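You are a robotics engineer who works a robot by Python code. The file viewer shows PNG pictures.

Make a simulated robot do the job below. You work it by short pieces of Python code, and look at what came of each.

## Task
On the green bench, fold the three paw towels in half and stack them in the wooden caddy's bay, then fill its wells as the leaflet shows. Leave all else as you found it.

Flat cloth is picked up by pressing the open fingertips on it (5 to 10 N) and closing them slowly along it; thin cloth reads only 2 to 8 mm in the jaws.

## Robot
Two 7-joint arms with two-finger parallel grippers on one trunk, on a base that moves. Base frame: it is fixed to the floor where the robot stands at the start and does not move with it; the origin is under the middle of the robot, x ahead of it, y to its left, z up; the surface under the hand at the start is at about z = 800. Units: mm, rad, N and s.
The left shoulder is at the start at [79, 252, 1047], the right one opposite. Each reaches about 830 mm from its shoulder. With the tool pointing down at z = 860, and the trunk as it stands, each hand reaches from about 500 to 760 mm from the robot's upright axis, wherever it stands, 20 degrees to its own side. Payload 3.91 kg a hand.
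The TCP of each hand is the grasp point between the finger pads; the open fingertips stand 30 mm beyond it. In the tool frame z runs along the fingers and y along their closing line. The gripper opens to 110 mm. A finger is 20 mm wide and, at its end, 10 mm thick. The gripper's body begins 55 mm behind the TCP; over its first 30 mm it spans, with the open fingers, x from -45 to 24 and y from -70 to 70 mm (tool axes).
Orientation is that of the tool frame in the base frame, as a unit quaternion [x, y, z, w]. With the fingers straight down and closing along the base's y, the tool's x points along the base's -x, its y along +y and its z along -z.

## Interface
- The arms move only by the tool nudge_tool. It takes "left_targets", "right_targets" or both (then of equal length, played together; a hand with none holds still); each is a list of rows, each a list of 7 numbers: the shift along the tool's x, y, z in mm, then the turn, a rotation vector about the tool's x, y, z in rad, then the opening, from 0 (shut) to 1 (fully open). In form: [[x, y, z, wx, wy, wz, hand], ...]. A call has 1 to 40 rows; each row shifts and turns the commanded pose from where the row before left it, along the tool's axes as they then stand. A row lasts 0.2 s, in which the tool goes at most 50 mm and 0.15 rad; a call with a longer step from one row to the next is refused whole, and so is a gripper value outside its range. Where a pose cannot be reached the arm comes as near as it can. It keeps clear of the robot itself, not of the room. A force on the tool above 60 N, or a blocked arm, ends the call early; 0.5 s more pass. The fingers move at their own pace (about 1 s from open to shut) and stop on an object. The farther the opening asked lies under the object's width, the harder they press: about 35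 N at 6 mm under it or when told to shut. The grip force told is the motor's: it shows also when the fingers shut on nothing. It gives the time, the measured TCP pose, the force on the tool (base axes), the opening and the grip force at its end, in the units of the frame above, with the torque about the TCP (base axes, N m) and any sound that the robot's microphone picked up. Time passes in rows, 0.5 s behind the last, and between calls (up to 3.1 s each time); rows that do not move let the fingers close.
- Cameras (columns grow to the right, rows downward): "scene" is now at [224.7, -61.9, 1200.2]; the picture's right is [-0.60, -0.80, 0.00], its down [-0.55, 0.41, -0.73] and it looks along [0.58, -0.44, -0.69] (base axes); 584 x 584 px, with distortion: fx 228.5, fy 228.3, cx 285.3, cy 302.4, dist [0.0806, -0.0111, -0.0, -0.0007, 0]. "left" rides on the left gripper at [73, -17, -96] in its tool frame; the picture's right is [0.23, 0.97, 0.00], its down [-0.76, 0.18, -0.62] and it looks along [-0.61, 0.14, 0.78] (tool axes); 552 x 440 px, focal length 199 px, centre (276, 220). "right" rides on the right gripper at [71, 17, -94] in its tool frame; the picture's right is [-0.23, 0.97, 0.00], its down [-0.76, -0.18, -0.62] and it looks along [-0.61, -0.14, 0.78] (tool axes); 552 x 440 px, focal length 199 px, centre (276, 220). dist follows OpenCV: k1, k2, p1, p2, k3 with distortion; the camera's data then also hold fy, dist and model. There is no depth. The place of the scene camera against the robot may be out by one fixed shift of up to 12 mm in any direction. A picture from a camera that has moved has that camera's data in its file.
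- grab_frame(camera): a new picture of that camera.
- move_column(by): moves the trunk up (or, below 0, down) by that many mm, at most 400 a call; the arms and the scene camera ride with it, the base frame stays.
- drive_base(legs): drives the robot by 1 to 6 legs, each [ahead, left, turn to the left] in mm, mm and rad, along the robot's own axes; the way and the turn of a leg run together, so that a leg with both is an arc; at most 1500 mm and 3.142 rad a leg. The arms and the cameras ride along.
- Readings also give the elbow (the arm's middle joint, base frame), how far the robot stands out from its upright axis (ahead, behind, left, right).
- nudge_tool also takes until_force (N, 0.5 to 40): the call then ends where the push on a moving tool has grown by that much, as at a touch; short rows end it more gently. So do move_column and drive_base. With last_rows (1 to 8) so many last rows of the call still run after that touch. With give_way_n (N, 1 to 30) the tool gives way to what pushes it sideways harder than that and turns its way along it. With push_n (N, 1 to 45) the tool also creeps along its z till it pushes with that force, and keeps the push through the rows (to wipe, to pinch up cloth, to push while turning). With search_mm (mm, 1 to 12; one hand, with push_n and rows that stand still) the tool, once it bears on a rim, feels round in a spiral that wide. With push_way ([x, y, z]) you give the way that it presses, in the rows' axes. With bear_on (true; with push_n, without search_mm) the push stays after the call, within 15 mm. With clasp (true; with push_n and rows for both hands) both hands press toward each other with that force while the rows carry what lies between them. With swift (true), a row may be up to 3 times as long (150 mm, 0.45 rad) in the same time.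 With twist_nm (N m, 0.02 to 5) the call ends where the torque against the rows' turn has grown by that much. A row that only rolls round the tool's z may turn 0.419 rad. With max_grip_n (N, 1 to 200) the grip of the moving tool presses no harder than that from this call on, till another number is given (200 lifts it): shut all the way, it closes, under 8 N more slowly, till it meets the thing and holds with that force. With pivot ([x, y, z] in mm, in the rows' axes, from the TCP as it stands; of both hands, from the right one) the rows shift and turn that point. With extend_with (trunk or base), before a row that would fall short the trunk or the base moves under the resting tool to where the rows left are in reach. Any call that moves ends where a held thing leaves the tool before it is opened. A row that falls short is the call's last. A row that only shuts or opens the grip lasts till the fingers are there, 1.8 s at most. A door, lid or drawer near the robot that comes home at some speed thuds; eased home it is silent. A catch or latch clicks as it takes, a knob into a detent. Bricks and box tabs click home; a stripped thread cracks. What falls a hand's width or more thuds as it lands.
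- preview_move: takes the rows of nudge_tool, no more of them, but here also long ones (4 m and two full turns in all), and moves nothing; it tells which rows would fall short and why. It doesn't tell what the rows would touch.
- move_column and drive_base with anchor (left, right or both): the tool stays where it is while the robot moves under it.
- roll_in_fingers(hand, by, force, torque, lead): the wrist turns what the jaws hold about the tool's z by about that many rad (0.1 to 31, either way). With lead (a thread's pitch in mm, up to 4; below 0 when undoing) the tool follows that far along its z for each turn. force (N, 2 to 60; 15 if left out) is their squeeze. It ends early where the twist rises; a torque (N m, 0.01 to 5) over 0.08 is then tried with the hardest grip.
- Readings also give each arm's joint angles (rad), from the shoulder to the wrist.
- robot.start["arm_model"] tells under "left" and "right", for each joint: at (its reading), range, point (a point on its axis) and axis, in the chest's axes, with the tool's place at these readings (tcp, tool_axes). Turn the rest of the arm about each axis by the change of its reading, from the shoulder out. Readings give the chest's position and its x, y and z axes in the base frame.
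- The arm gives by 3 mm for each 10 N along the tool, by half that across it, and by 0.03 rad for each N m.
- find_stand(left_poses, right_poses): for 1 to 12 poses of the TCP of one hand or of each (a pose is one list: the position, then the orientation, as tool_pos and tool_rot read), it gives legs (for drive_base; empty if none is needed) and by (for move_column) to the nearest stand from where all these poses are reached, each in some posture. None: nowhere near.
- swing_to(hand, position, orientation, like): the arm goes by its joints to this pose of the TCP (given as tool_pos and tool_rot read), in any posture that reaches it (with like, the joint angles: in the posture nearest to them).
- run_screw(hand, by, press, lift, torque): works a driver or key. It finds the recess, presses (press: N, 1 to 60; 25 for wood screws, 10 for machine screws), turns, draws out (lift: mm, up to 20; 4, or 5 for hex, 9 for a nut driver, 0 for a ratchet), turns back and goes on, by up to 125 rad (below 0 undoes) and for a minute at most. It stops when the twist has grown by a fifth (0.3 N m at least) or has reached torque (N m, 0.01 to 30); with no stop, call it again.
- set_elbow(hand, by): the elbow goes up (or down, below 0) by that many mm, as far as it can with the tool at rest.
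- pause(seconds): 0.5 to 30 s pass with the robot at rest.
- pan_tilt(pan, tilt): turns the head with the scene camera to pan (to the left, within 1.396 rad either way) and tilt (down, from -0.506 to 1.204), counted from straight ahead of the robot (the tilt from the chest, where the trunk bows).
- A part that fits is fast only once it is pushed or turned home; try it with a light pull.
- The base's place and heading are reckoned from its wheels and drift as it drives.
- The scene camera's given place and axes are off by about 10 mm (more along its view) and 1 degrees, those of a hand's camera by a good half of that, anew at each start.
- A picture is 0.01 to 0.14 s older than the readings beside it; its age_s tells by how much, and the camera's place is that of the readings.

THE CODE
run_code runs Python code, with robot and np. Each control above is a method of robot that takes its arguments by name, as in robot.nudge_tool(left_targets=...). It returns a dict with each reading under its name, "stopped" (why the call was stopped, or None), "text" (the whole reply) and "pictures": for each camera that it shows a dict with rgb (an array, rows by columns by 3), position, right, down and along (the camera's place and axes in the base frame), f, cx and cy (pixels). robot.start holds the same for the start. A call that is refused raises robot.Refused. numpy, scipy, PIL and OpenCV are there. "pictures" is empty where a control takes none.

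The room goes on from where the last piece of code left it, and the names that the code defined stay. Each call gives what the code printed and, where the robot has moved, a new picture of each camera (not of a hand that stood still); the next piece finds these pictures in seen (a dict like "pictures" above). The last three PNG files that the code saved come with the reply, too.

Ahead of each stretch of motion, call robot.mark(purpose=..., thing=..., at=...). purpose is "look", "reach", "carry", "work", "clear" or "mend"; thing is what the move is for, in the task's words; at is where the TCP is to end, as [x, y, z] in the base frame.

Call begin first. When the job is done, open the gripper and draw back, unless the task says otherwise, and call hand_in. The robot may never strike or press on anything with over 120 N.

Request:
begin()

```text
The code runs in /workdir/runs/start0.
time: 0.0
left_tool_pos: [451.2, -64.8, 1043.9]
left_tool_rot: [0.002, 1.0, 0.002, -0.001]
left_ft_force: [0.0, 0.0, 0.0]
left_moment: [0.0, 0.0, 0.0]
left_width: 110.0
left_grip_force: 0.0
left_joint angles: [2.574, 0.028, -1.518, 1.426, -1.157, 1.695, -1.71]
left_elbow: [383.0, 230.9, 1185.0]
right_tool_pos: [356.5, -475.5, 1086.0]
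right_tool_rot: [-0.001, 1.0, 0.004, -0.002]
right_ft_force: [0.0, 0.0, 0.0]
right_moment: [0.0, 0.0, 0.0]
right_width: 110.0
right_grip_force: 0.2
right_joint angles: [0.864, 2.128, 0.005, 1.887, 2.19, -1.688, 0.271]
right_elbow: [59.0, -535.1, 1224.1]
trunk travel left (down, up): [-308.0, 206.0]
robot x, y, heading: [-1.6, -2.1, 0.001]
stands out: [500.0, 310.0, 310.0, 610.0]
chest position: [62.8, 0.0, 1057.6]
chest axes: [[0.8371, 0.0, -0.547], [0.0, 1.0, 0.0], [0.547, 0.0, 0.8371]]
head pan, tilt: [-0.649, 0.756]
at 0 s; pictures: scene, right, left
```

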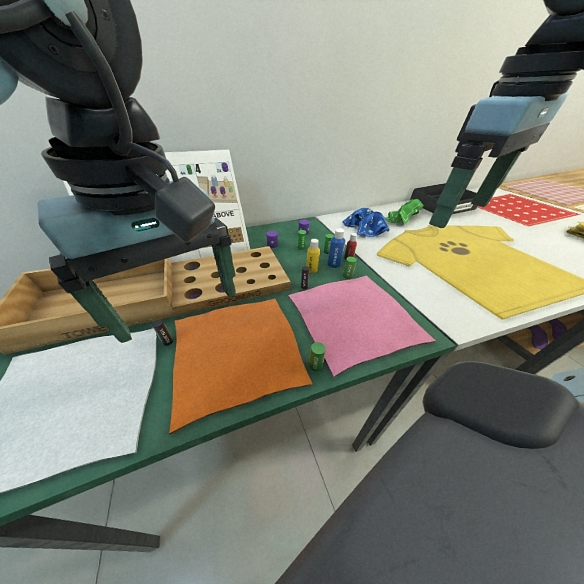

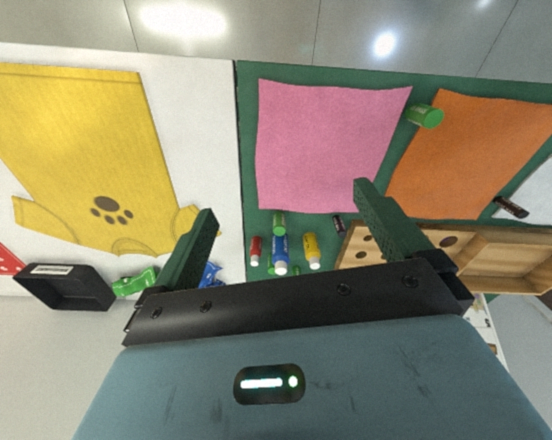

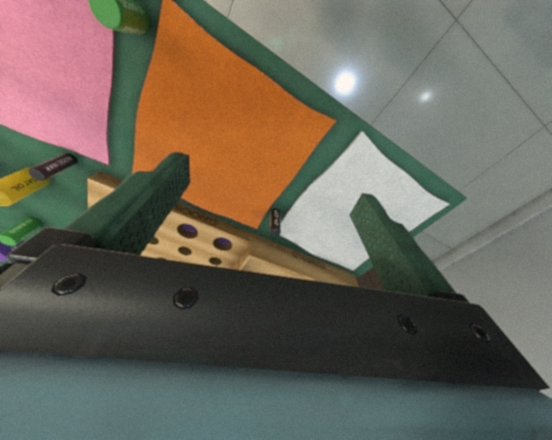

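```python
import os, json
print(os.getcwd(), os.listdir('.'))
s=robot.start
for k,v in s.items():
    if k not in('pictures',): print(k, v if k!='text' else '')
for c,p in s['pictures'].items():
    print(c,{k:(v if k!='rgb' else v.shape) for k,v in p.items()})
from PIL import Image
im=Image.fromarray(s['pictures']['scene']['rgb'])
im.crop((140,130,400,390)).resize((1300,1300),Image.LANCZOS).save('a.png')
```

```text
/workdir/runs/start0 ['now.json', '.link', '.new', '.mark', '.shown', 'printed.txt', 'pics']
stopped None
text 
time 0.0
left_tool_pos [451.2, -64.8, 1043.9]
left_tool_rot [0.002, 1.0, 0.002, -0.001]
left_ft_force [0.0, 0.0, 0.0]
left_moment [0.0, 0.0, 0.0]
left_width 110.0
left_grip_force 0.0
left_joint angles [2.574, 0.028, -1.518, 1.426, -1.157, 1.695, -1.71]
left_elbow [383.0, 230.9, 1185.0]
right_tool_pos [356.5, -475.5, 1086.0]
right_tool_rot [-0.001, 1.0, 0.004, -0.002]
right_ft_force [0.0, 0.0, 0.0]
right_moment [0.0, 0.0, 0.0]
right_width 110.0
right_grip_force 0.2
right_joint angles [0.864, 2.128, 0.005, 1.887, 2.19, -1.688, 0.271]
right_elbow [59.0, -535.1, 1224.1]
trunk travel left (down, up) [-308.0, 206.0]
robot x, y, heading [-1.6, -2.1, 0.001]
stands out [500.0, 310.0, 310.0, 610.0]
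chest position [62.8, 0.0, 1057.6]
chest axes [[0.8371, 0.0, -0.547], [0.0, 1.0, 0.0], [0.547, 0.0, 0.8371]]
head pan, tilt [-0.649, 0.756]
arm_model {'left': {'at': [2.57401, 0.02845, -1.51809, 1.42558, -1.15715, 1.69419, -1.7106], 'range': [[-1.15192, 2.96706], [-0.40143, 2.56563], [-2.56563, 2.56563], [0.03491, 2.51327], [-2.86234, 2.86234], [-2.00713, 2.00713], [-3.00197, 3.00197]], 'point': [[20.0, 182.0, 0.0], [20.0, 252.0, 0.0], [73.6, 254.8, 84.2], [198.0, 231.5, 282.1], [218.8, 140.0, 323.9], [229.0, -65.5, 360.2], [259.1, -65.2, 314.1]], 'axis': [[0.0, -1.0, 0.0], [-0.8432, 0.0, 0.5376], [-0.5373, -0.0284, -0.8429], [0.8429, -0.0527, -0.5356], [-0.0489, 0.9836, -0.1736], [0.8295, 0.1368, 0.5415], [-0.5461, -0.0043, 0.8377]], 'slides': [False, False, False, False, False, False, False], 'tcp': [332.8, -64.7, 201.0], 'tool_axes': [[-0.8377, 0.0027, -0.5461], [-0.0001, 1.0, 0.0051], [0.5461, 0.0043, -0.8377]]}, 'right': {'at': [0.86411, 2.12703, 0.00471, 1.88635, 2.19126, -1.68826, 0.27122], 'range': [[-1.15192, 2.96706], [-0.40143, 2.56563], [-2.56563, 2.56563], [0.03491, 2.51327], [-2.86234, 2.86234], [-2.00713, 2.00713], [-3.00197, 3.00197]], 'point': [[20.0, -182.0, 0.0], [20.0, -252.0, 0.0], [-20.1, -336.8, 34.2], [-94.2, -534.6, 137.0], [-27.0, -532.6, 214.7], [127.3, -477.1, 344.0], [157.2, -476.6, 297.8]], 'axis': [[0.0, -1.0, 0.0], [-0.6493, 0.0, -0.7605], [-0.4015, -0.8493, 0.3428], [-0.649, 0.5279, 0.5478], [0.7389, 0.266, 0.6191], [0.2299, -0.9632, 0.1394], [0.5424, 0.0079, -0.8401]], 'slides': [False, False, False, False, False, False, False], 'tcp': [230.4, -475.5, 184.4], 'tool_axes': [[-0.8401, -0.0009, -0.5424], [-0.005, 1.0, 0.0062], [0.5424, 0.0079, -0.8401]]}}
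scene {'position': array([ 224.7,  -61.9, 1200.2]), 'right': array([-0.6041, -0.7969,  0.    ]), 'down': array([-0.5463,  0.4141, -0.7281]), 'along': array([ 0.5803, -0.4398, -0.6855]), 'f': 228.5, 'cx': 285.3, 'cy': 302.4, 'fy': 228.3, 'dist': array([ 0.0806, -0.0111, -0.    , -0.0007,  0.    ]), 'model': 'radial', 'age_s': 0.022, 'rgb': (584, 584, 3)}
right {'position': array([ 285.6, -458.8, 1181.4]), 'right': array([0.2277, 0.9737, 0.0064]), 'down': array([ 0.7652, -0.183 ,  0.6173]), 'along': array([ 0.6022, -0.1358, -0.7867]), 'f': 198.8, 'cx': 276.0, 'cy': 220.0, 'age_s': 0.033, 'rgb': (440, 552, 3)}
left {'position': array([ 378.1,  -81. , 1139.1]), 'right': array([-0.2232,  0.9747,  0.0044]), 'down': array([0.7631, 0.172 , 0.623 ]), 'along': array([ 0.6065,  0.1424, -0.7822]), 'f': 198.8, 'cx': 276.0, 'cy': 220.0, 'age_s': 0.027, 'rgb': (440, 552, 3)}
at 0 s; pictures: a.png
```

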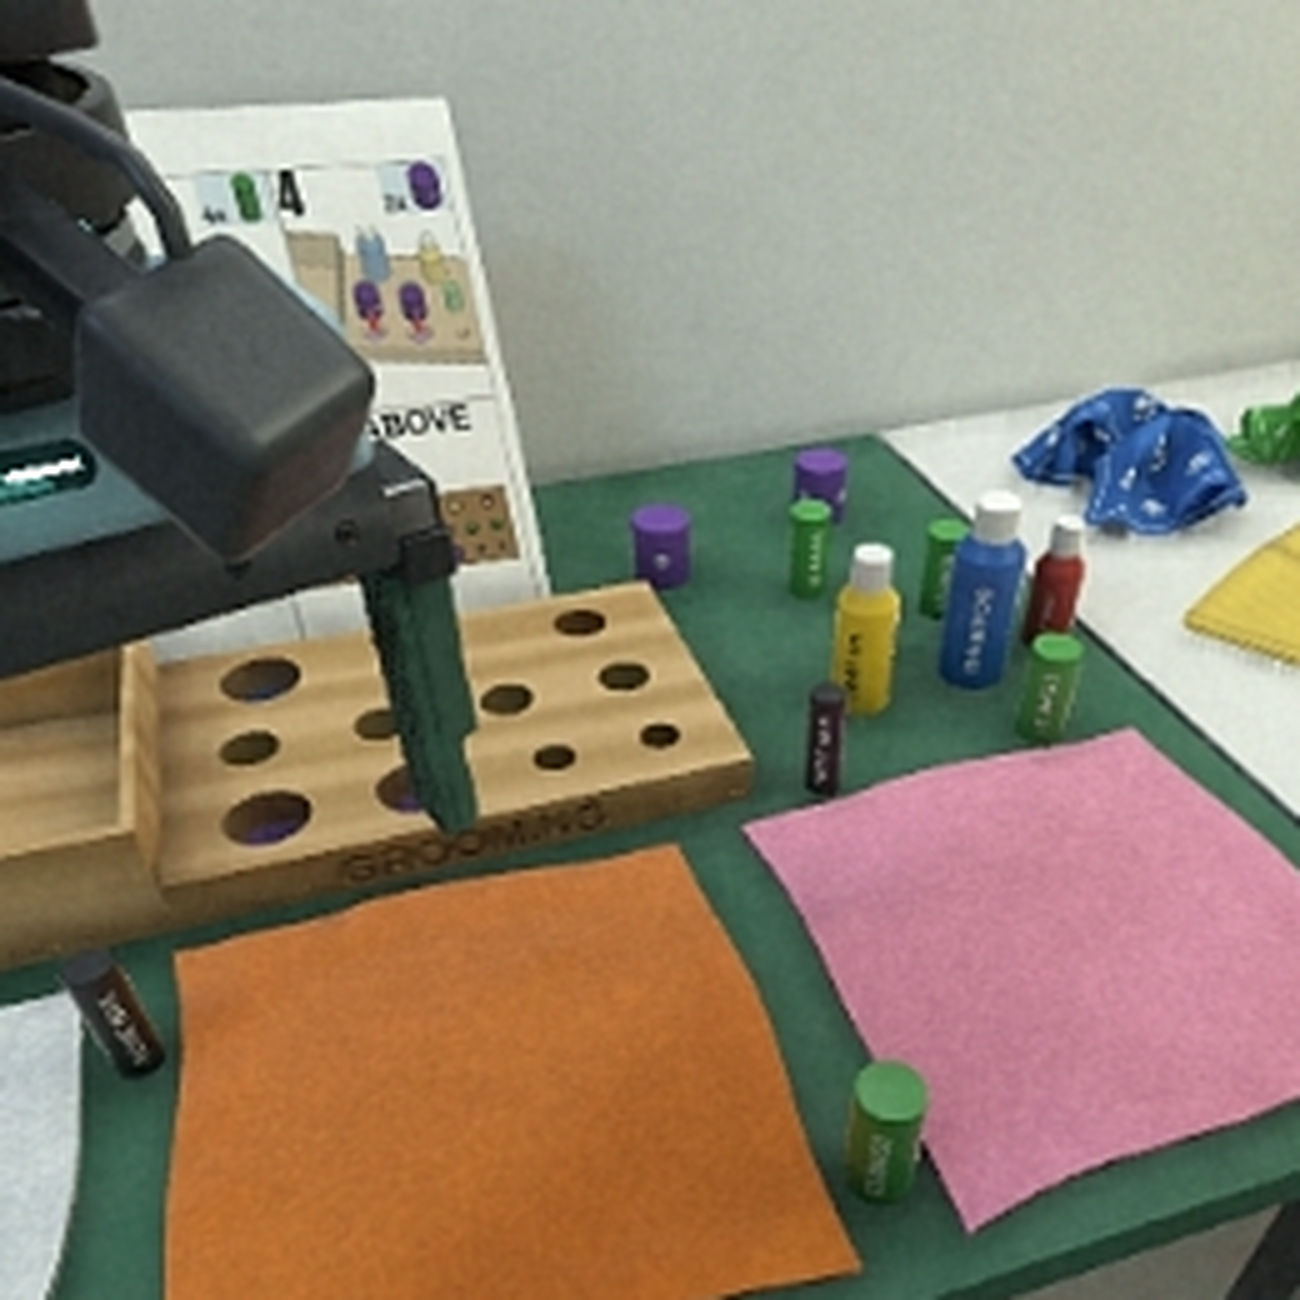

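```python
import cv2
from scipy.spatial.transform import Rotation as R
from PIL import Image, ImageDraw
np.set_printoptions(precision=1, suppress=True, linewidth=150)
def camK(p): return np.array([[p['f'],0,p['cx']],[0,p.get('fy',p['f']),p['cy']],[0,0,1.]])
def camR(p): return np.array([p['right'],p['down'],p['along']]).T
def ray(p,u,v):
    d=np.array(p.get('dist',np.zeros(5)),float)
    q=cv2.undistortPointsIter(np.array([[[u,v]]],float),camK(p),d,None,None,(3,100,1e-9))[0,0]
    r=camR(p)@np.array([q[0],q[1],1.]); return r/np.linalg.norm(r)
def bp(p,u,v,z=800):
    r=ray(p,u,v); o=np.array(p['position']); return o+r*(z-o[2])/r[2]
def proj(p,X):
    X=np.atleast_2d(np.array(X,float)); c=(X-p['position'])@camR(p)
    d=np.array(p.get('dist',np.zeros(5)),float)
    return cv2.projectPoints(c,np.zeros(3),np.zeros(3),camK(p),d)[0][:,0]
def tri(obs):
    A=np.zeros((3,3));b=np.zeros(3)
    for p,u,v in obs:
        r=ray(p,u,v);M=np.eye(3)-np.outer(r,r);A+=M;b+=M@p['position']
    X=np.linalg.solve(A,b)
    return X,[np.linalg.norm((np.eye(3)-np.outer(ray(p,u,v),ray(p,u,v)))@(X-p['position'])) for p,u,v in obs]
def ortho(p,x0,x1,y0,y1,z=800,s=1.5,grid=50):
    # picture: up=+x, left=+y
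    H=int((x1-x0)*s);W=int((y1-y0)*s)
    xs=x1-(np.arange(H)+.5)/s; ys=y1-(np.arange(W)+.5)/s
    X=np.stack([np.repeat(xs,W),np.tile(ys,H),np.full(H*W,z)],1)
    c=(X-p['position'])@camR(p)
    n=c[:,:2]/c[:,2:3]; d=np.array(p.get('dist',np.zeros(5)),float)
    r2=(n**2).sum(1); k=1+d[0]*r2+d[1]*r2**2+d[4]*r2**3
    xd=n[:,0]*k+2*d[2]*n[:,0]*n[:,1]+d[3]*(r2+2*n[:,0]**2); yd=n[:,1]*k+d[2]*(r2+2*n[:,1]**2)+2*d[3]*n[:,0]*n[:,1]
    u=xd*p['f']+p['cx']; v=yd*p.get('fy',p['f'])+p['cy']
    bad=(c[:,2]<=1)|(r2>5); u[bad]=-5
    im=cv2.remap(p['rgb'],u.reshape(H,W).astype('f4'),v.reshape(H,W).astype('f4'),cv2.INTER_CUBIC)
    im=Image.fromarray(im); D=ImageDraw.Draw(im,'RGBA')
    if grid:
        for x in range(int(np.ceil(x0/grid)*grid),int(x1)+1,grid):
            D.line([(0,(x1-x)*s),(W,(x1-x)*s)],fill=(255,255,255,70)); D.text((2,(x1-x)*s),str(x),fill=(255,255,0,255))
        for y in range(int(np.ceil(y0/grid)*grid),int(y1)+1,grid):
            D.line([((y1-y)*s,0),((y1-y)*s,H)],fill=(255,255,255,70)); D.text(((y1-y)*s+2,2),str(y),fill=(255,255,0,255))
    return im
def crop(p,x0,y0,x1,y1,s=4,grid=0):
    im=Image.fromarray(p['rgb']).crop((x0,y0,x1,y1)).resize((int((x1-x0)*s),int((y1-y0)*s)),Image.BICUBIC)
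    if grid:
        D=ImageDraw.Draw(im,'RGBA')
        for x in range(int(np.ceil(x0/grid)*grid),x1,grid):
            D.line([((x-x0+.5)*s,0),((x-x0+.5)*s,8)],fill=(255,0,0,255)); D.text(((x-x0+.5)*s+2,8),str(x),fill=(255,0,0,255))
        for y in range(int(np.ceil(y0/grid)*grid),y1,grid):
            D.line([(0,(y-y0+.5)*s),(8,(y-y0+.5)*s)],fill=(255,0,0,255)); D.text((10,(y-y0+.5)*s-4),str(y),fill=(255,0,0,255))
    return im
P0=s['pictures']
ortho(P0['scene'],250,950,-750,350,s=1.2).save('a.png')
ortho(P0['right'],250,950,-750,350,s=1.2).save('b.png')
ortho(P0['left'],250,950,-750,350,s=1.2).save('c.png')
```

```text
at 0 s; pictures: a.png, b.png, c.png
```

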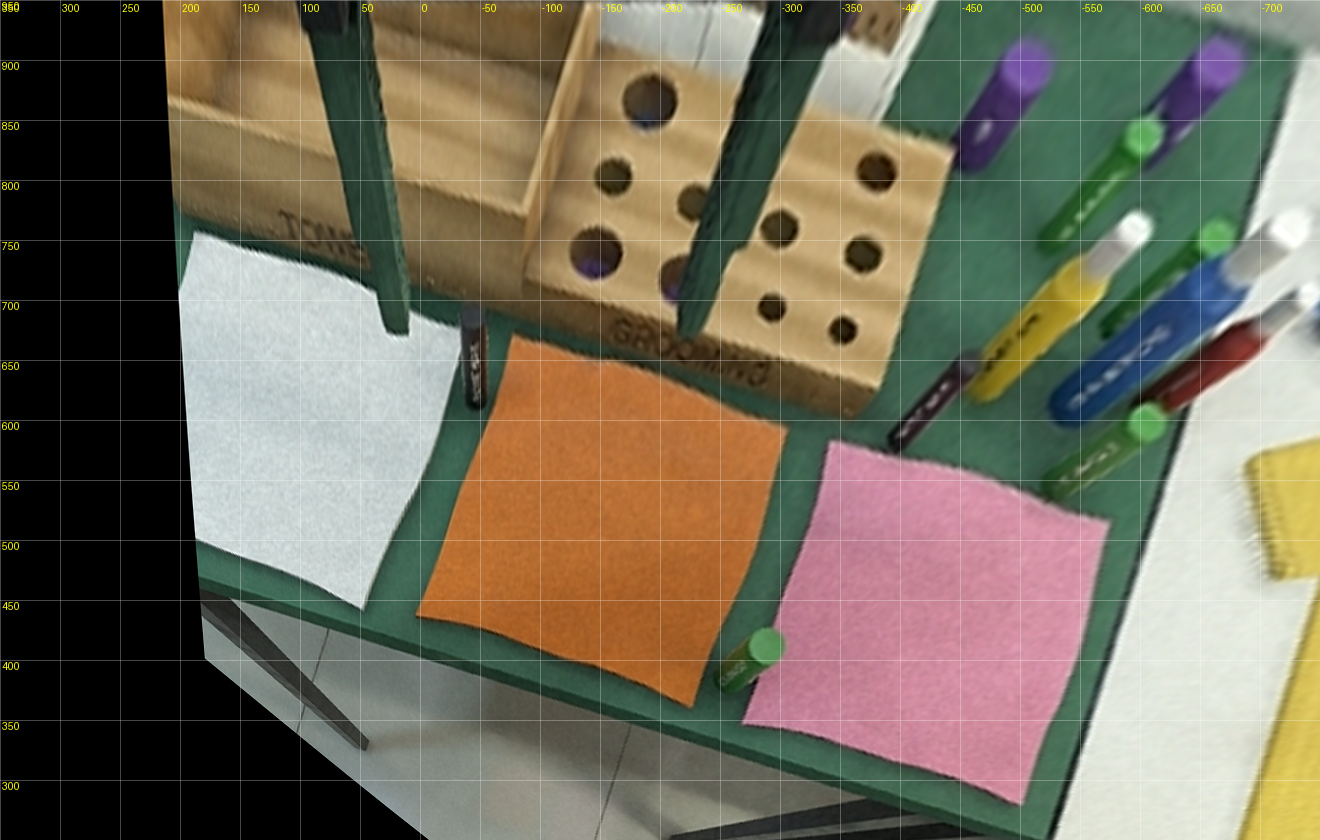

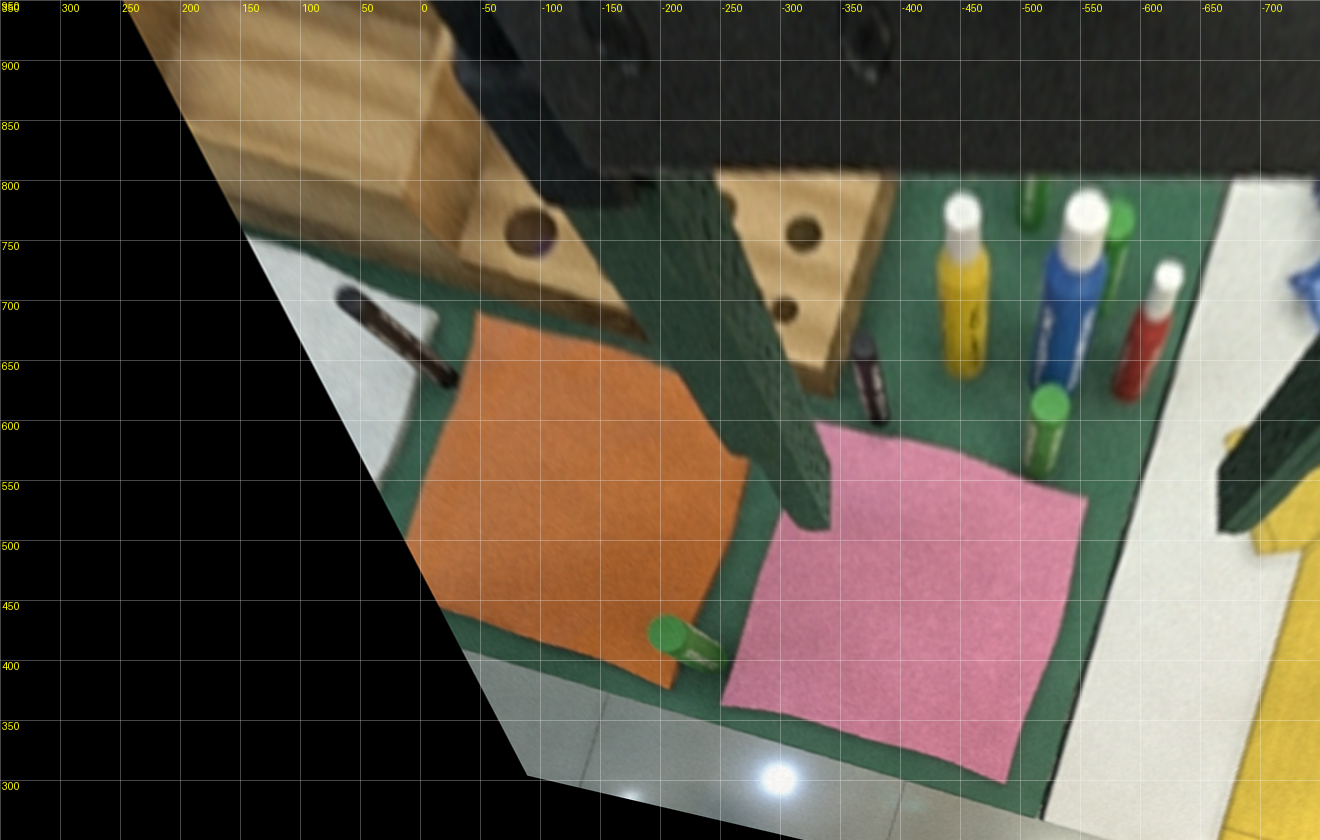

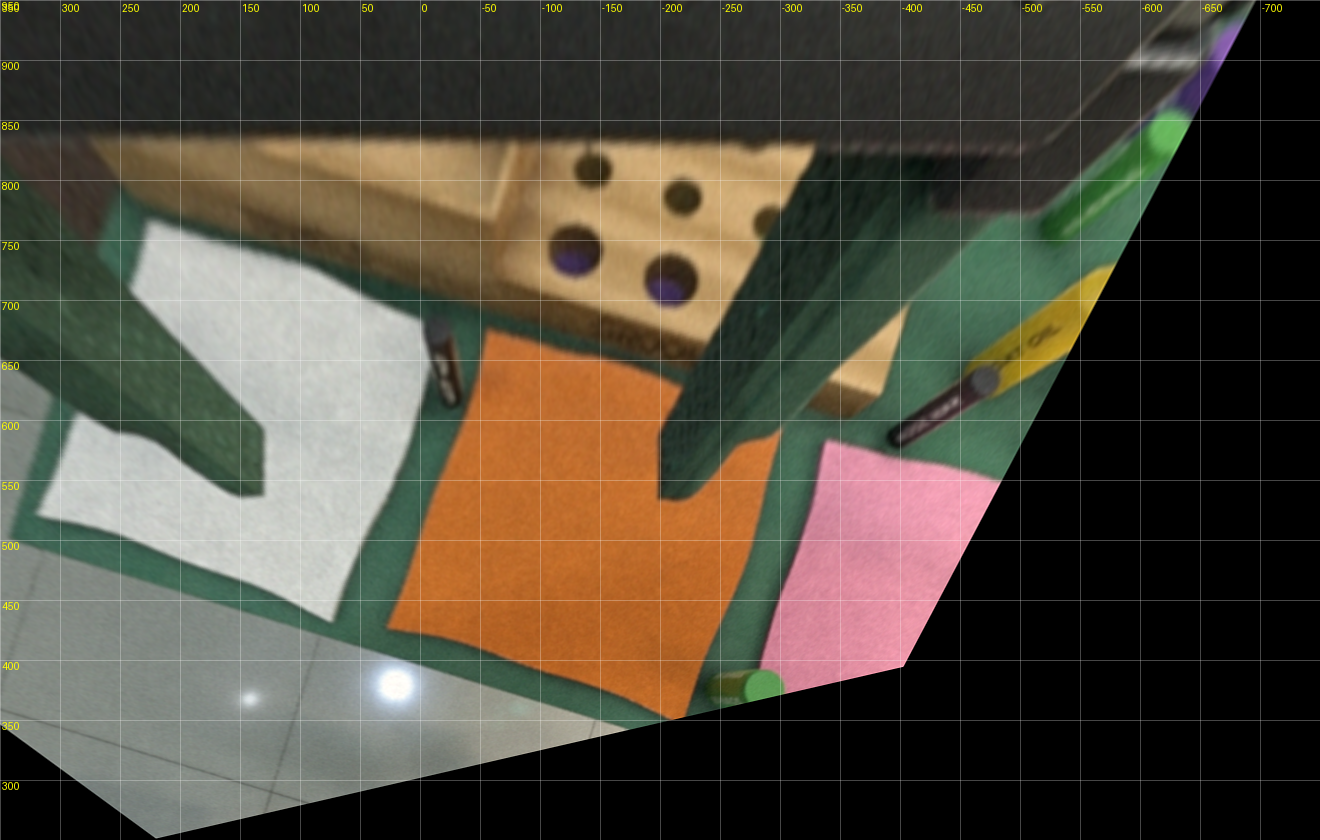

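```python
from scipy.spatial.transform import Slerp
ST=dict(robot.start)
def upd(r):
    for k,v in r.items():
        if k not in('pictures',): ST[k]=v
    return r
def pose(h): return np.array(ST[h+'_tool_pos'],float), R.from_quat(ST[h+'_tool_rot'])
DOWN=R.from_quat([0,1,0,0])
def down(yaw=0.): return R.from_euler('z',yaw)*DOWN
def torows(p0,r0,traj):
    rows=[];p=np.array(p0,float);r=r0
    for (q,rr,g) in traj:
        d=r.inv().apply(np.array(q)-p); w=(r.inv()*rr).as_rotvec()
        rows.append([float(x) for x in (*d,*w,min(1,max(0,g)))]); p=np.array(q,float); r=rr
    return rows
def seg(p0,r0,g0,p1,r1,g1,n,ease=True):
    out=[];dr=(r1*r0.inv()).as_rotvec()
    for i in range(1,n+1):
        t=i/n
        if ease: t=0.5*t+0.5*(0.5-0.5*np.cos(np.pi*t))
        out.append((np.array(p0)+(np.array(p1)-np.array(p0))*t,R.from_rotvec(dr*t)*r0,g0+(g1-g0)*i/n))
    return out
def nrows(p0,r0,p1,r1,v=36,w=0.11):
    return max(1,int(np.ceil(np.linalg.norm(np.array(p1)-p0)/v)),int(np.ceil((r1*r0.inv()).magnitude()/w)))
def show(r,hs=('left','right')):
    print('t',r.get('time'),'stopped',r.get('stopped'))
    for h in hs:
        if h+'_tool_pos' in r: print(h,r[h+'_tool_pos'],r[h+'_tool_rot'],'F',r[h+'_ft_force'],'w',r[h+'_width'],'g',r[h+'_grip_force'])
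YAW=-0.29
p,r=pose('left'); tgt=np.array([520,270,1040.])
rows=torows(p,r,seg(p,r,1,tgt,down(YAW),1,nrows(p,r,tgt,down(YAW))))
pv=robot.preview_move(left_targets=rows); print(pv['text'])
```

```text
every row is in reach
at 0 s; pictures: scene
```

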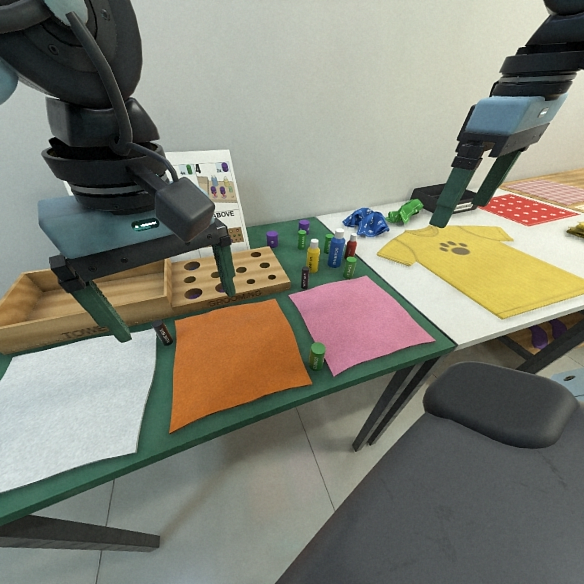

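```python
robot.mark(purpose='look',thing='leaflet',at=list(tgt))
r=upd(robot.nudge_tool(left_targets=rows)); show(r)
PL1=r['pictures']
r=upd(robot.pan_tilt(pan=-0.25,tilt=0.55)); print(r['text'])
P1=robot.grab_frame(camera='scene')['pictures']['scene']
print({k:v for k,v in P1.items() if k!='rgb'})
```

```text
t 2.5 stopped None
left [519.5, 270.2, 1039.8] [0.144, 0.99, -0.002, 0.0] F [0.0, 0.0, -0.2] w 110.0 g 0.1
right [356.5, -475.5, 1086.0] [0.0, 1.0, 0.004, -0.002] F [-0.1, -0.1, -0.1] w 110.0 g 0.0
time: 3.8
left_tool_pos: [519.5, 270.3, 1039.9]
left_tool_rot: [0.143, 0.99, 0.001, 0.001]
left_ft_force: [-0.1, 0.1, 0.0]
left_moment: [-0.02, -0.02, 0.0]
left_width: 110.0
left_grip_force: 0.0
left_joint angles: [2.492, 0.827, -1.496, 1.66, -1.304, 1.871, -2.548]
left_elbow: [312.0, 477.0, 1131.2]
right_tool_pos: [356.5, -475.5, 1086.0]
right_tool_rot: [0.0, 1.0, 0.003, -0.002]
right_ft_force: [-0.1, -0.1, 0.1]
right_moment: [0.01, -0.01, 0.01]
right_width: 110.0
right_grip_force: 0.0
right_joint angles: [0.864, 2.128, 0.005, 1.885, 2.192, -1.689, 0.271]
right_elbow: [59.0, -534.0, 1224.1]
trunk travel left (down, up): [-308.0, 206.0]
robot x, y, heading: [-1.6, -2.1, 0.001]
stands out: [570.0, 310.0, 550.0, 610.0]
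chest position: [62.9, 0.0, 1057.1]
chest axes: [[0.8368, 0.0, -0.5475], [0.0, 1.0, 0.0], [0.5475, 0.0, 0.8368]]
head pan, tilt: [-0.248, 0.552]
{'position': array([ 252.6,  -27.8, 1221.7]), 'right': array([-0.2, -1. ,  0. ]), 'down': array([-0.5,  0.1, -0.9]), 'along': array([ 0.8, -0.2, -0.5]), 'f': 228.5, 'cx': 285.3, 'cy': 302.4, 'fy': 228.3, 'dist': array([ 0.1, -0. , -0. , -0. ,  0. ]), 'model': 'radial', 'age_s': 0.02}
at 4 s; pictures: scene, left
```

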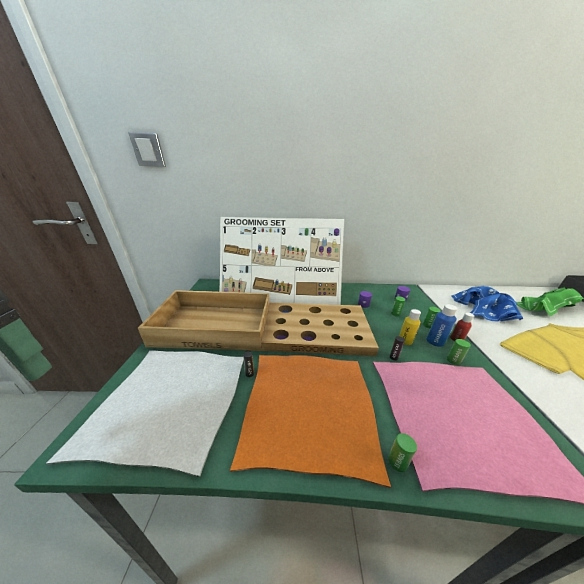

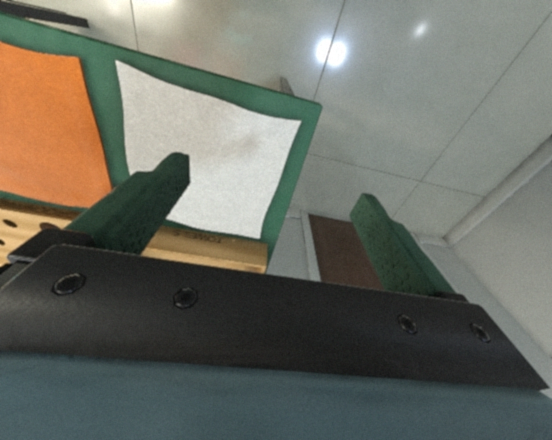

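```python
def avg(cam,n=8):
    ps=[robot.grab_frame(camera=cam)['pictures'][cam] for _ in range(n)]
    p=dict(ps[-1]); p['rgbf']=np.mean([q['rgb'].astype('f4') for q in ps],0); p['rgb']=np.clip(p['rgbf']+.5,0,255).astype('u1'); return p
P1=avg('scene',10)
im=Image.fromarray(P1['rgb']).crop((212,210,352,312)).resize((1400,1020),Image.LANCZOS); im.save('a.png')
crop(P1,130,270,490,380,4,20).save('b.png')
```

```text
at 4 s; pictures: a.png, b.png
```

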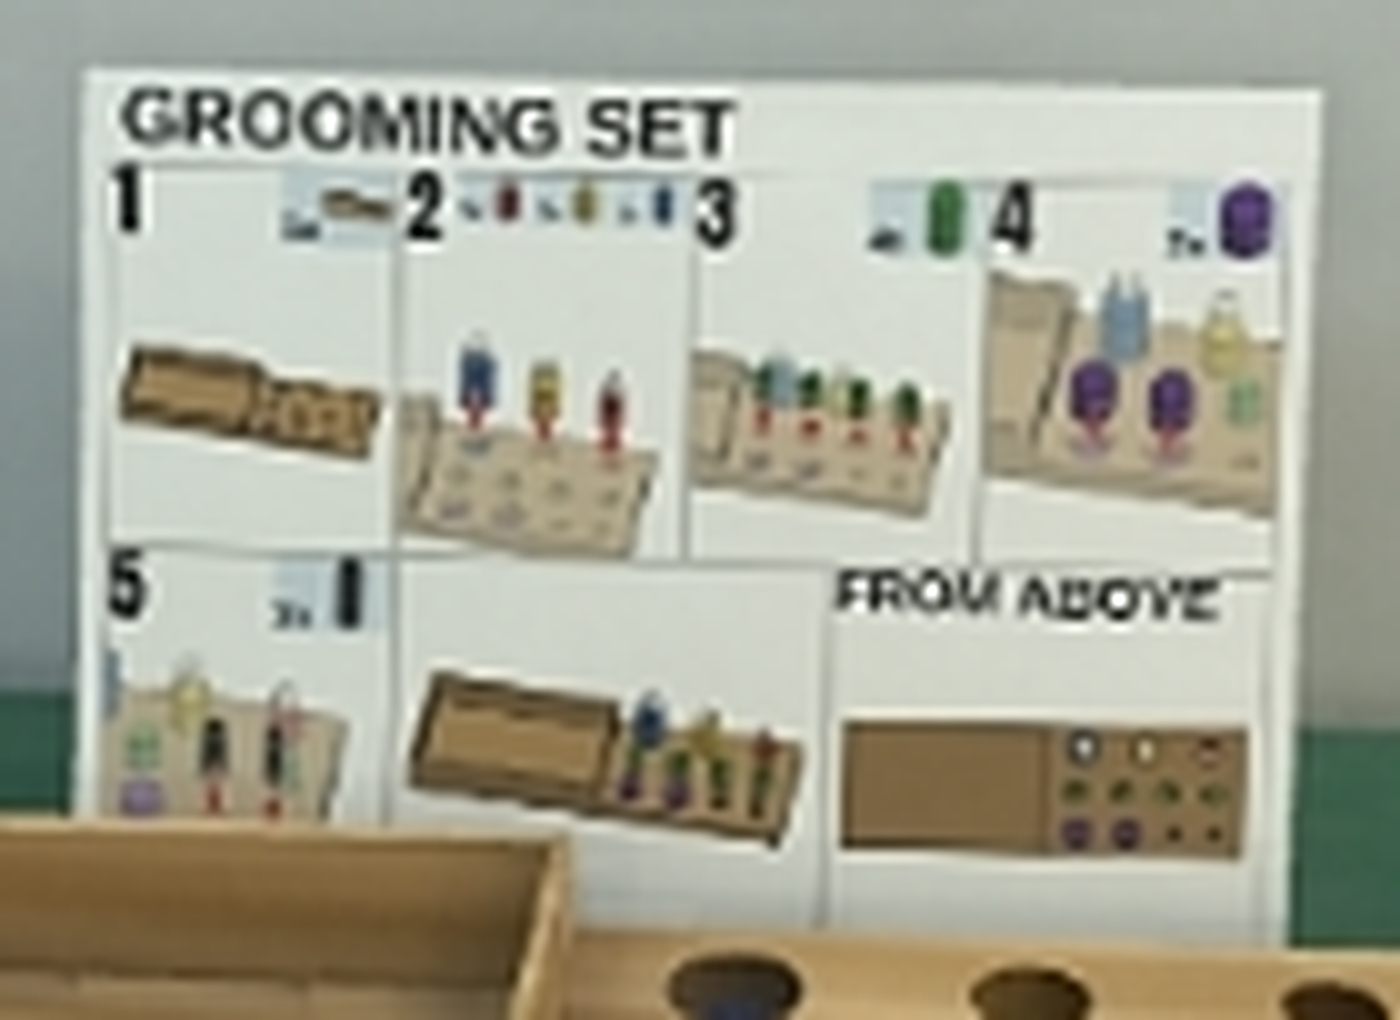

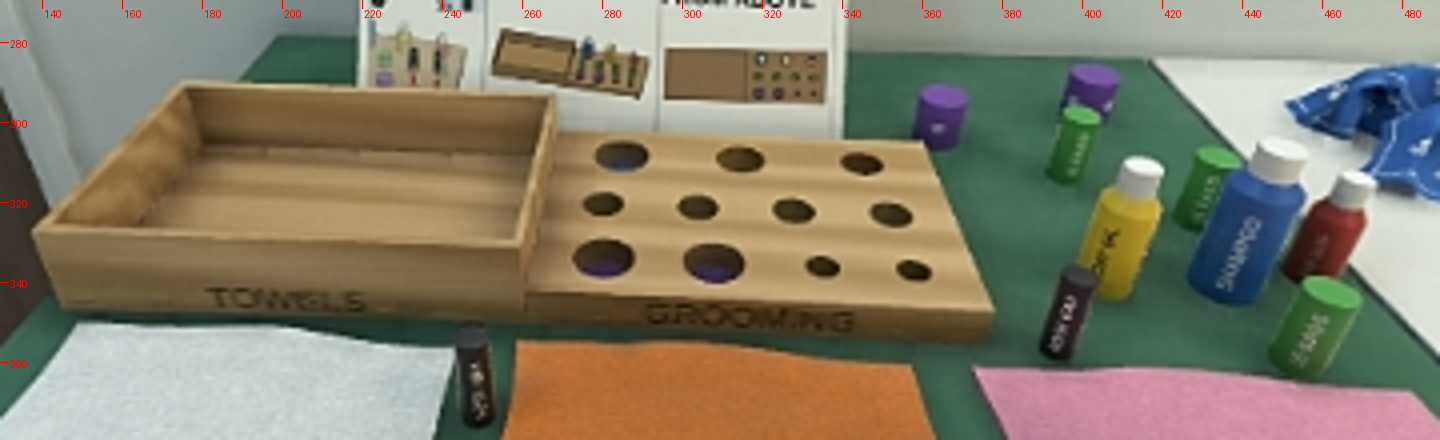

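```python
np.set_printoptions(precision=2, suppress=True, linewidth=150)
ortho(P1,250,1050,-750,400,s=1.2).save('a.png')
for n,(u,v) in dict(fr_b=(377,354.5),fl_b=(144,346.5),mid_b=(260.5,350)).items(): print(n,bp(P1,u,v,800))
for z in (820,825,830,835): print(z,bp(P1,377.5,347,z),bp(P1,360,305,z))
for z in (850,855,860,865,870): print(z,bp(P1,138,326.5,z),bp(P1,260,331,z),bp(P1,176,289.5,z),bp(P1,268.5,293,z))
crop(PL1['left'],0,0,340,290,4,20).save('b.png')
ortho(PL1['left'],250,1050,-750,400,s=1.2).save('c.png')
```

```text
fr_b [ 615.38 -360.33  800.  ]
fl_b [794.88 216.62 800.  ]
mid_b [702.66 -74.79 800.  ]
820 [ 621.14 -361.03  820.  ] [ 810.8  -421.57  820.  ]
825 [ 616.56 -356.88  825.  ] [ 803.85 -416.67  825.  ]
830 [ 611.97 -352.73  830.  ] [ 796.91 -411.77  830.  ]
835 [ 607.38 -348.59  835.  ] [ 789.96 -406.87  835.  ]
850 [817.34 221.41 850.  ] [718.7  -78.72 850.  ] [1009.69  158.6   850.  ] [ 911.08 -137.03  850.  ]
855 [809.74 218.06 855.  ] [712.43 -78.04 855.  ] [999.51 156.1  855.  ] [ 902.22 -135.56  855.  ]
860 [802.14 214.7  860.  ] [706.16 -77.35 860.  ] [989.33 153.59 860.  ] [ 893.36 -134.09  860.  ]
865 [794.55 211.35 865.  ] [699.89 -76.67 865.  ] [979.14 151.08 865.  ] [ 884.5  -132.62  865.  ]
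870 [786.95 208.   870.  ] [693.62 -75.98 870.  ] [968.96 148.57 870.  ] [ 875.65 -131.15  870.  ]
Traceback (most recent call last):
  File "code6", line 7, in <module>
    crop(PL1['left'],0,0,340,290,4,20).save('b.png')
         ~~~^^^^^^^^
KeyError: 'left'
at 4 s; pictures: a.png
```

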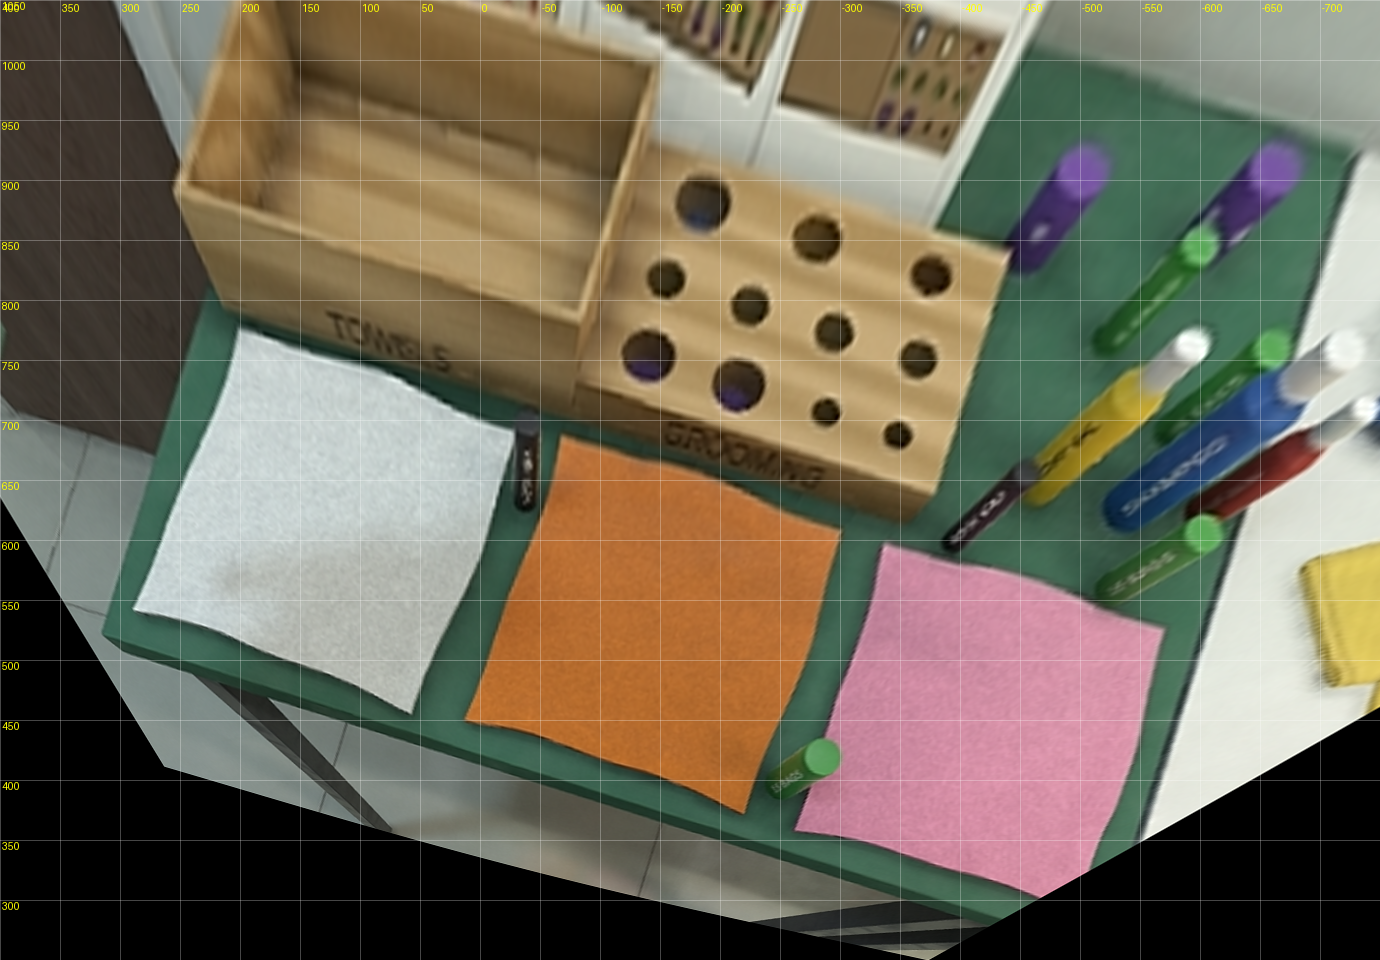

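```python
PL1=avg('left',4)
AM=robot.start['arm_model']
def fk_chest(h,q):
    m=AM[h]; Rr=np.eye(3); t=np.zeros(3); pts=[];axs=[]
    for i in range(7):
        a=np.array(m['axis'][i]);a=a/np.linalg.norm(a); p=np.array(m['point'][i])
        pts.append(Rr@p+t); axs.append(Rr@a)
        Ri=R.from_rotvec(a*(q[i]-m['at'][i])).as_matrix()
        t=Rr@(p-Ri@p)+t; Rr=Rr@Ri
    return Rr@np.array(m['tcp'])+t, Rr@np.array(m['tool_axes']).T, np.array(pts), np.array(axs)
def chest(): return np.array(ST['chest position']), np.array(ST['chest axes']).T
def fk(h,q,ch=None):
    c,C=ch or chest(); p,Rm,pts,axs=fk_chest(h,q); return c+C@p, C@Rm, c+pts@C.T, axs@C.T
for h in('left','right'):
    p,Rm,pts,axs=fk(h,ST[h+'_joint angles']); print(p,ST[h+'_tool_pos'],R.from_matrix(Rm).as_quat()); print(pts)
PSI=-0.30
Rb=R.from_euler('z',PSI)
def W(u,v,z): return Rb.apply([u,v,z])
def B(p): return Rb.inv().apply(p)
def P7(p,r): return [float(x) for x in (*p,*r.as_quat())]
for yl,yr in((-1,1),(1,1),(-1,-1)):
  for name,L,Rr in (('white+bay',[(549,400,830),(549,400,980),(835,385,845)],[(549,210,830),(549,210,980),(835,195,845)]),('bay',[(835,385,845),(700,385,980)],[(835,195,845),(700,195,980)]),('white',[(549,400,830)],[(549,210,830)])):
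    r=robot.find_stand(left_poses=[P7(W(*a),down(PSI+yl*np.pi/2)) for a in L],right_poses=[P7(W(*a),down(PSI+yr*np.pi/2)) for a in Rr])
    print(yl,yr,name,r['text'])
```

```text
[ 519.37  270.46 1039.38] [519.5, 270.3, 1039.9] [0.14 0.99 0.   0.  ]
[[  79.64  182.   1046.15]
 [  79.64  252.   1046.15]
 [ 143.34  325.45 1068.89]
 [ 311.97  476.67 1131.18]
 [ 392.37  424.25 1167.8 ]
 [ 519.15  270.04 1229.43]
 [ 519.22  270.24 1174.38]]
[ 356.61 -475.68 1085.75] [356.5, -475.5, 1086.0] [ 0.  1.  0. -0.]
[[  79.64 -182.   1046.15]
 [  79.64 -252.   1046.15]
 [  64.79 -336.75 1096.8 ]
 [  59.02 -534.42 1223.59]
 [ 157.77 -532.53 1251.9 ]
 [ 357.73 -477.26 1275.75]
 [ 357.45 -476.76 1220.72]]
-1 1 white+bay legs: [[300.0, 0.0, 0.0]]
by: 0.0
-1 1 bay legs: [[300.0, 0.0, 0.0]]
by: 0.0
-1 1 white legs: [[75.0, 75.0, 0.0]]
by: 0.0
1 1 white+bay legs: [[300.0, 0.0, 0.0]]
by: 0.0
1 1 bay legs: [[300.0, 0.0, 0.0]]
by: 0.0
1 1 white legs: [[75.0, 75.0, 0.0]]
by: 0.0
-1 -1 white+bay legs: [[300.0, 0.0, 0.0]]
by: 0.0
-1 -1 bay legs: [[300.0, 0.0, 0.0]]
by: 0.0
-1 -1 white legs: [[75.0, 75.0, 0.0]]
by: 0.0
at 4 s; pictures: scene
```

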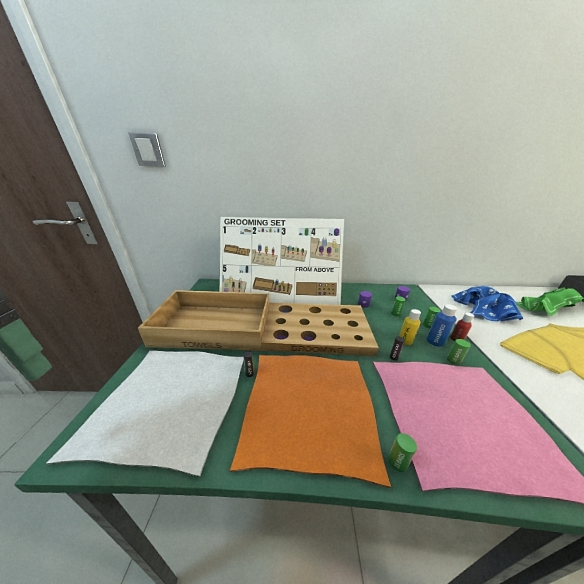

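```python
print(B(bp(P1,170,583,0)),B(bp(P1,16,484,800)),B(bp(P0['scene'],159,542,0)),B(bp(P0['scene'],355,449,0)),B(bp(P0['scene'],370,444,0)))
print(B(bp(P0['scene'],457,347,800)),B(bp(P1,417,284,800)))
from scipy.optimize import least_squares
def ik(h,p,r,q0,ch=None,wq=1e-3,qref=None):
    lim=np.array(AM[h]['range']); q0=np.clip(q0,lim[:,0]+.021,lim[:,1]-.021); qref=q0 if qref is None else qref
    Rt=r.as_matrix()
    def f(q):
        pp,Rm,_,_=fk(h,q,ch)
        return np.r_[(pp-p)/100,R.from_matrix(Rm@Rt.T).as_rotvec()*2,wq*(q-qref)]
    s_=least_squares(f,q0,bounds=(lim[:,0]+.02,lim[:,1]-.02),max_nfev=60)
    e=f(s_.x); return s_.x,np.linalg.norm(e[:3])*100,np.linalg.norm(e[3:6])/2
def track(h,poses,q0,ch=None):
    out=[];q=np.array(q0,float)
    for p,r in poses:
        q,e,a=ik(h,np.array(p,float),r,q,ch,wq=0.01); out.append((q,e,a))
    return out
for h,sg in(('left',1),('right',-1)):
  for yaw in (-np.pi/2,np.pi/2):
    p,r=pose(h); q=ST[h+'_joint angles']
    ps=[(a,b) for a,b,_ in seg(p,r,1,[480,sg*100,830],down(yaw),1,8)]+[([x,sg*100,z],down(yaw)) for x,z in((480,900),(560,930),(640,900),(690,845))]
    o=track(h,ps,q)
    print(h,yaw)
    for k in (7,8,9,10,11): print('  ',o[k][0],round(o[k][1],1),round(o[k][2],3),fk(h,o[k][0])[2][3])
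```

```text
[448.32 438.52   0.  ] [405.12 452.02 800.  ] [434.28 402.27  -0.  ] [ 427.06 -394.49    0.  ] [ 421.69 -469.06    0.  ]
[ 387.03 -422.91  800.  ] [1101.04 -428.91  800.  ]
left -1.5707963267948966
   [ 2.6   0.37 -2.19  2.05 -1.57  1.01 -2.98] 21.4 0.225 [ 374.76  349.48 1168.95]
   [ 2.3   0.5  -1.62  2.02 -1.57  1.57 -2.98] 28.6 0.253 [ 382.54  385.68 1091.53]
   [ 2.48  0.44 -1.8   1.85 -1.57  1.4  -2.98] 43.9 0.424 [ 378.26  368.33 1140.89]
   [ 2.76  0.21 -2.4   1.74 -1.57  0.76 -2.98] 47.2 0.549 [ 362.69  301.85 1216.66]
   [ 2.66  0.11 -2.55  1.57 -1.64  0.57 -2.98] 48.9 0.58 [ 382.54  270.89 1186.05]
left 1.5707963267948966
   [ 2.23  0.51 -1.74  1.87 -1.55  1.42 -0.22] 0.0 0.0 [ 383.54  389.84 1064.31]
   [ 2.33  0.52 -1.66  1.86 -1.42  1.53 -0.24] 0.0 0.0 [ 378.69  391.41 1099.18]
   [ 2.35  0.41 -1.64  1.5  -1.39  1.59 -0.49] 0.0 0.0 [ 390.68  357.78 1107.36]
   [ 2.28  0.24 -1.67  1.06 -1.43  1.57 -0.76] 0.0 0.0 [ 407.54  303.06 1085.55]
   [ 2.17  0.04 -1.7   0.6  -1.46  1.52 -1.02] 0.0 0.0 [ 413.46  236.54 1048.62]
right -1.5707963267948966
   [-1.06  2.55  1.57  1.93  1.5  -1.5   2.91] 12.5 0.059 [ 371.29 -413.96 1026.72]
   [-0.88  2.55  1.57  1.93  1.67 -1.54  2.9 ] 12.7 0.06 [ 370.2  -413.96 1078.  ]
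   [-0.84  2.55  1.57  1.71  1.69 -1.49  2.69] 31.7 0.15 [ 368.54 -413.96 1090.63]
   [-0.92  2.55  1.57  1.55  1.6  -1.35  2.53] 56.1 0.26 [ 371.21 -413.96 1066.79]
   [-1.03  2.55  1.57  1.47  1.51 -1.21  2.45] 75.8 0.336 [ 371.72 -413.96 1034.87]
right 1.5707963267948966
   [-1.06  2.55  1.57  1.93  1.5  -1.5  -0.24] 12.5 0.059 [ 371.3  -413.96 1026.72]
   [-0.88  2.55  1.57  1.93  1.67 -1.54 -0.24] 12.7 0.06 [ 370.2  -413.96 1077.99]
   [-0.84  2.55  1.57  1.71  1.69 -1.49 -0.45] 31.7 0.15 [ 368.54 -413.96 1090.63]
   [-0.92  2.55  1.57  1.55  1.6  -1.35 -0.61] 56.1 0.261 [ 371.21 -413.96 1066.79]
   [-1.03  2.55  1.57  1.47  1.51 -1.21 -0.69] 75.8 0.337 [ 371.72 -413.96 1034.87]
at 4 s; pictures: none, as the robot has not moved
```

```python
for z in (150,200,250,300): print(z,[bp(P0['scene'],u,v,z)[:2] for u,v in ((275,583),(350,498),(425,413),(428,390),(465,363),(540,378),(575,400),(560,440))])
ortho(P0['scene'],-200,600,-600,300,z=230,s=1.2).save('a.png')
p,r=pose('left')
for x in (700,730,760,800,850):
    rows=torows(p,r,[([x,100,845],down(np.pi/2),1)])
    print(x,robot.preview_move(left_targets=rows)['text'])
p,r=pose('right')
for x in (400,500,690):
    rows=torows(p,r,[([x,-100,845],down(np.pi/2),1)])
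    print('R',x,robot.preview_move(right_targets=rows)['text'])
```

```text
150 [array([215.1 , -19.05]), array([ 202.5 , -322.83]), array([ 195.  , -795.38]), array([ 240.08, -905.21]), array([  208.86, -1189.46]), array([  -21.33, -1375.76]), array([ -136.6 , -1363.47]), array([ -146.84, -1113.36])]
200 [array([215.56, -21.09]), array([ 203.56, -310.41]), array([ 196.42, -760.45]), array([ 239.35, -865.06]), array([  209.62, -1135.78]), array([   -9.62, -1313.21]), array([ -119.39, -1301.5 ]), array([ -129.15, -1063.3 ])]
250 [array([216.01, -23.13]), array([ 204.61, -297.98]), array([ 197.83, -725.53]), array([ 238.62, -824.91]), array([  210.37, -1082.09]), array([    2.09, -1250.66]), array([ -102.19, -1239.53]), array([ -111.46, -1013.24])]
300 [array([216.47, -25.17]), array([ 205.67, -285.56]), array([ 199.24, -690.61]), array([ 237.89, -784.76]), array([  211.12, -1028.41]), array([   13.81, -1188.1 ]), array([  -84.99, -1177.57]), array([ -93.77, -963.18])]
700 every row is in reach
730 left hand would fall short: row 1 (row 1: the arm is stretched; short by 34.0 mm and 0.175 rad; no clear posture reaches the last pose from here; it does with the base 100.0 mm ahead and 0.0 to the left; it does with the tool turned by [0.0, -0.524, 0.0] rad about the base axes; with extend_with the robot looks for a place from which the rows are in reach)
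760 left hand would fall short: row 1 (row 1: the arm is stretched; short by 72.0 mm and 0.367 rad; no clear posture reaches the last pose from here; it does with the base 100.0 mm ahead and 0.0 to the left and the trunk moved by -150.0; with extend_with the robot looks for a place from which the rows are in reach)
800 left hand would fall short: row 1 (row 1: the arm is stretched; short by 118.0 mm and 0.576 rad; no clear posture reaches the last pose from here; it does with the base 200.0 mm ahead and 0.0 to the left; with extend_with the robot looks for a place from which the rows are in reach)
850 left hand would fall short: row 1 (row 1: the arm is stretched; short by 174.0 mm and 0.768 rad; no clear posture reaches the last pose from here; it does with the base 200.0 mm ahead and 0.0 to the left; with extend_with the robot looks for a place from which the rows are in reach)
R 400 every row is in reach
R 500 right hand would fall short: row 1 (row 1: joint 2 at its end (1 is at the shoulder); short by 30.0 mm and 0.105 rad; another posture of the arm reaches the last pose; with extend_with the robot looks for a place from which the rows are in reach)
R 690 right hand would fall short: row 1 (row 1: joint 2 at its end (1 is at the shoulder); short by 151.0 mm and 0.436 rad; another posture of the arm reaches the last pose; with extend_with the robot looks for a place from which the rows are in reach)
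at 4 s; pictures: scene, a.png
```

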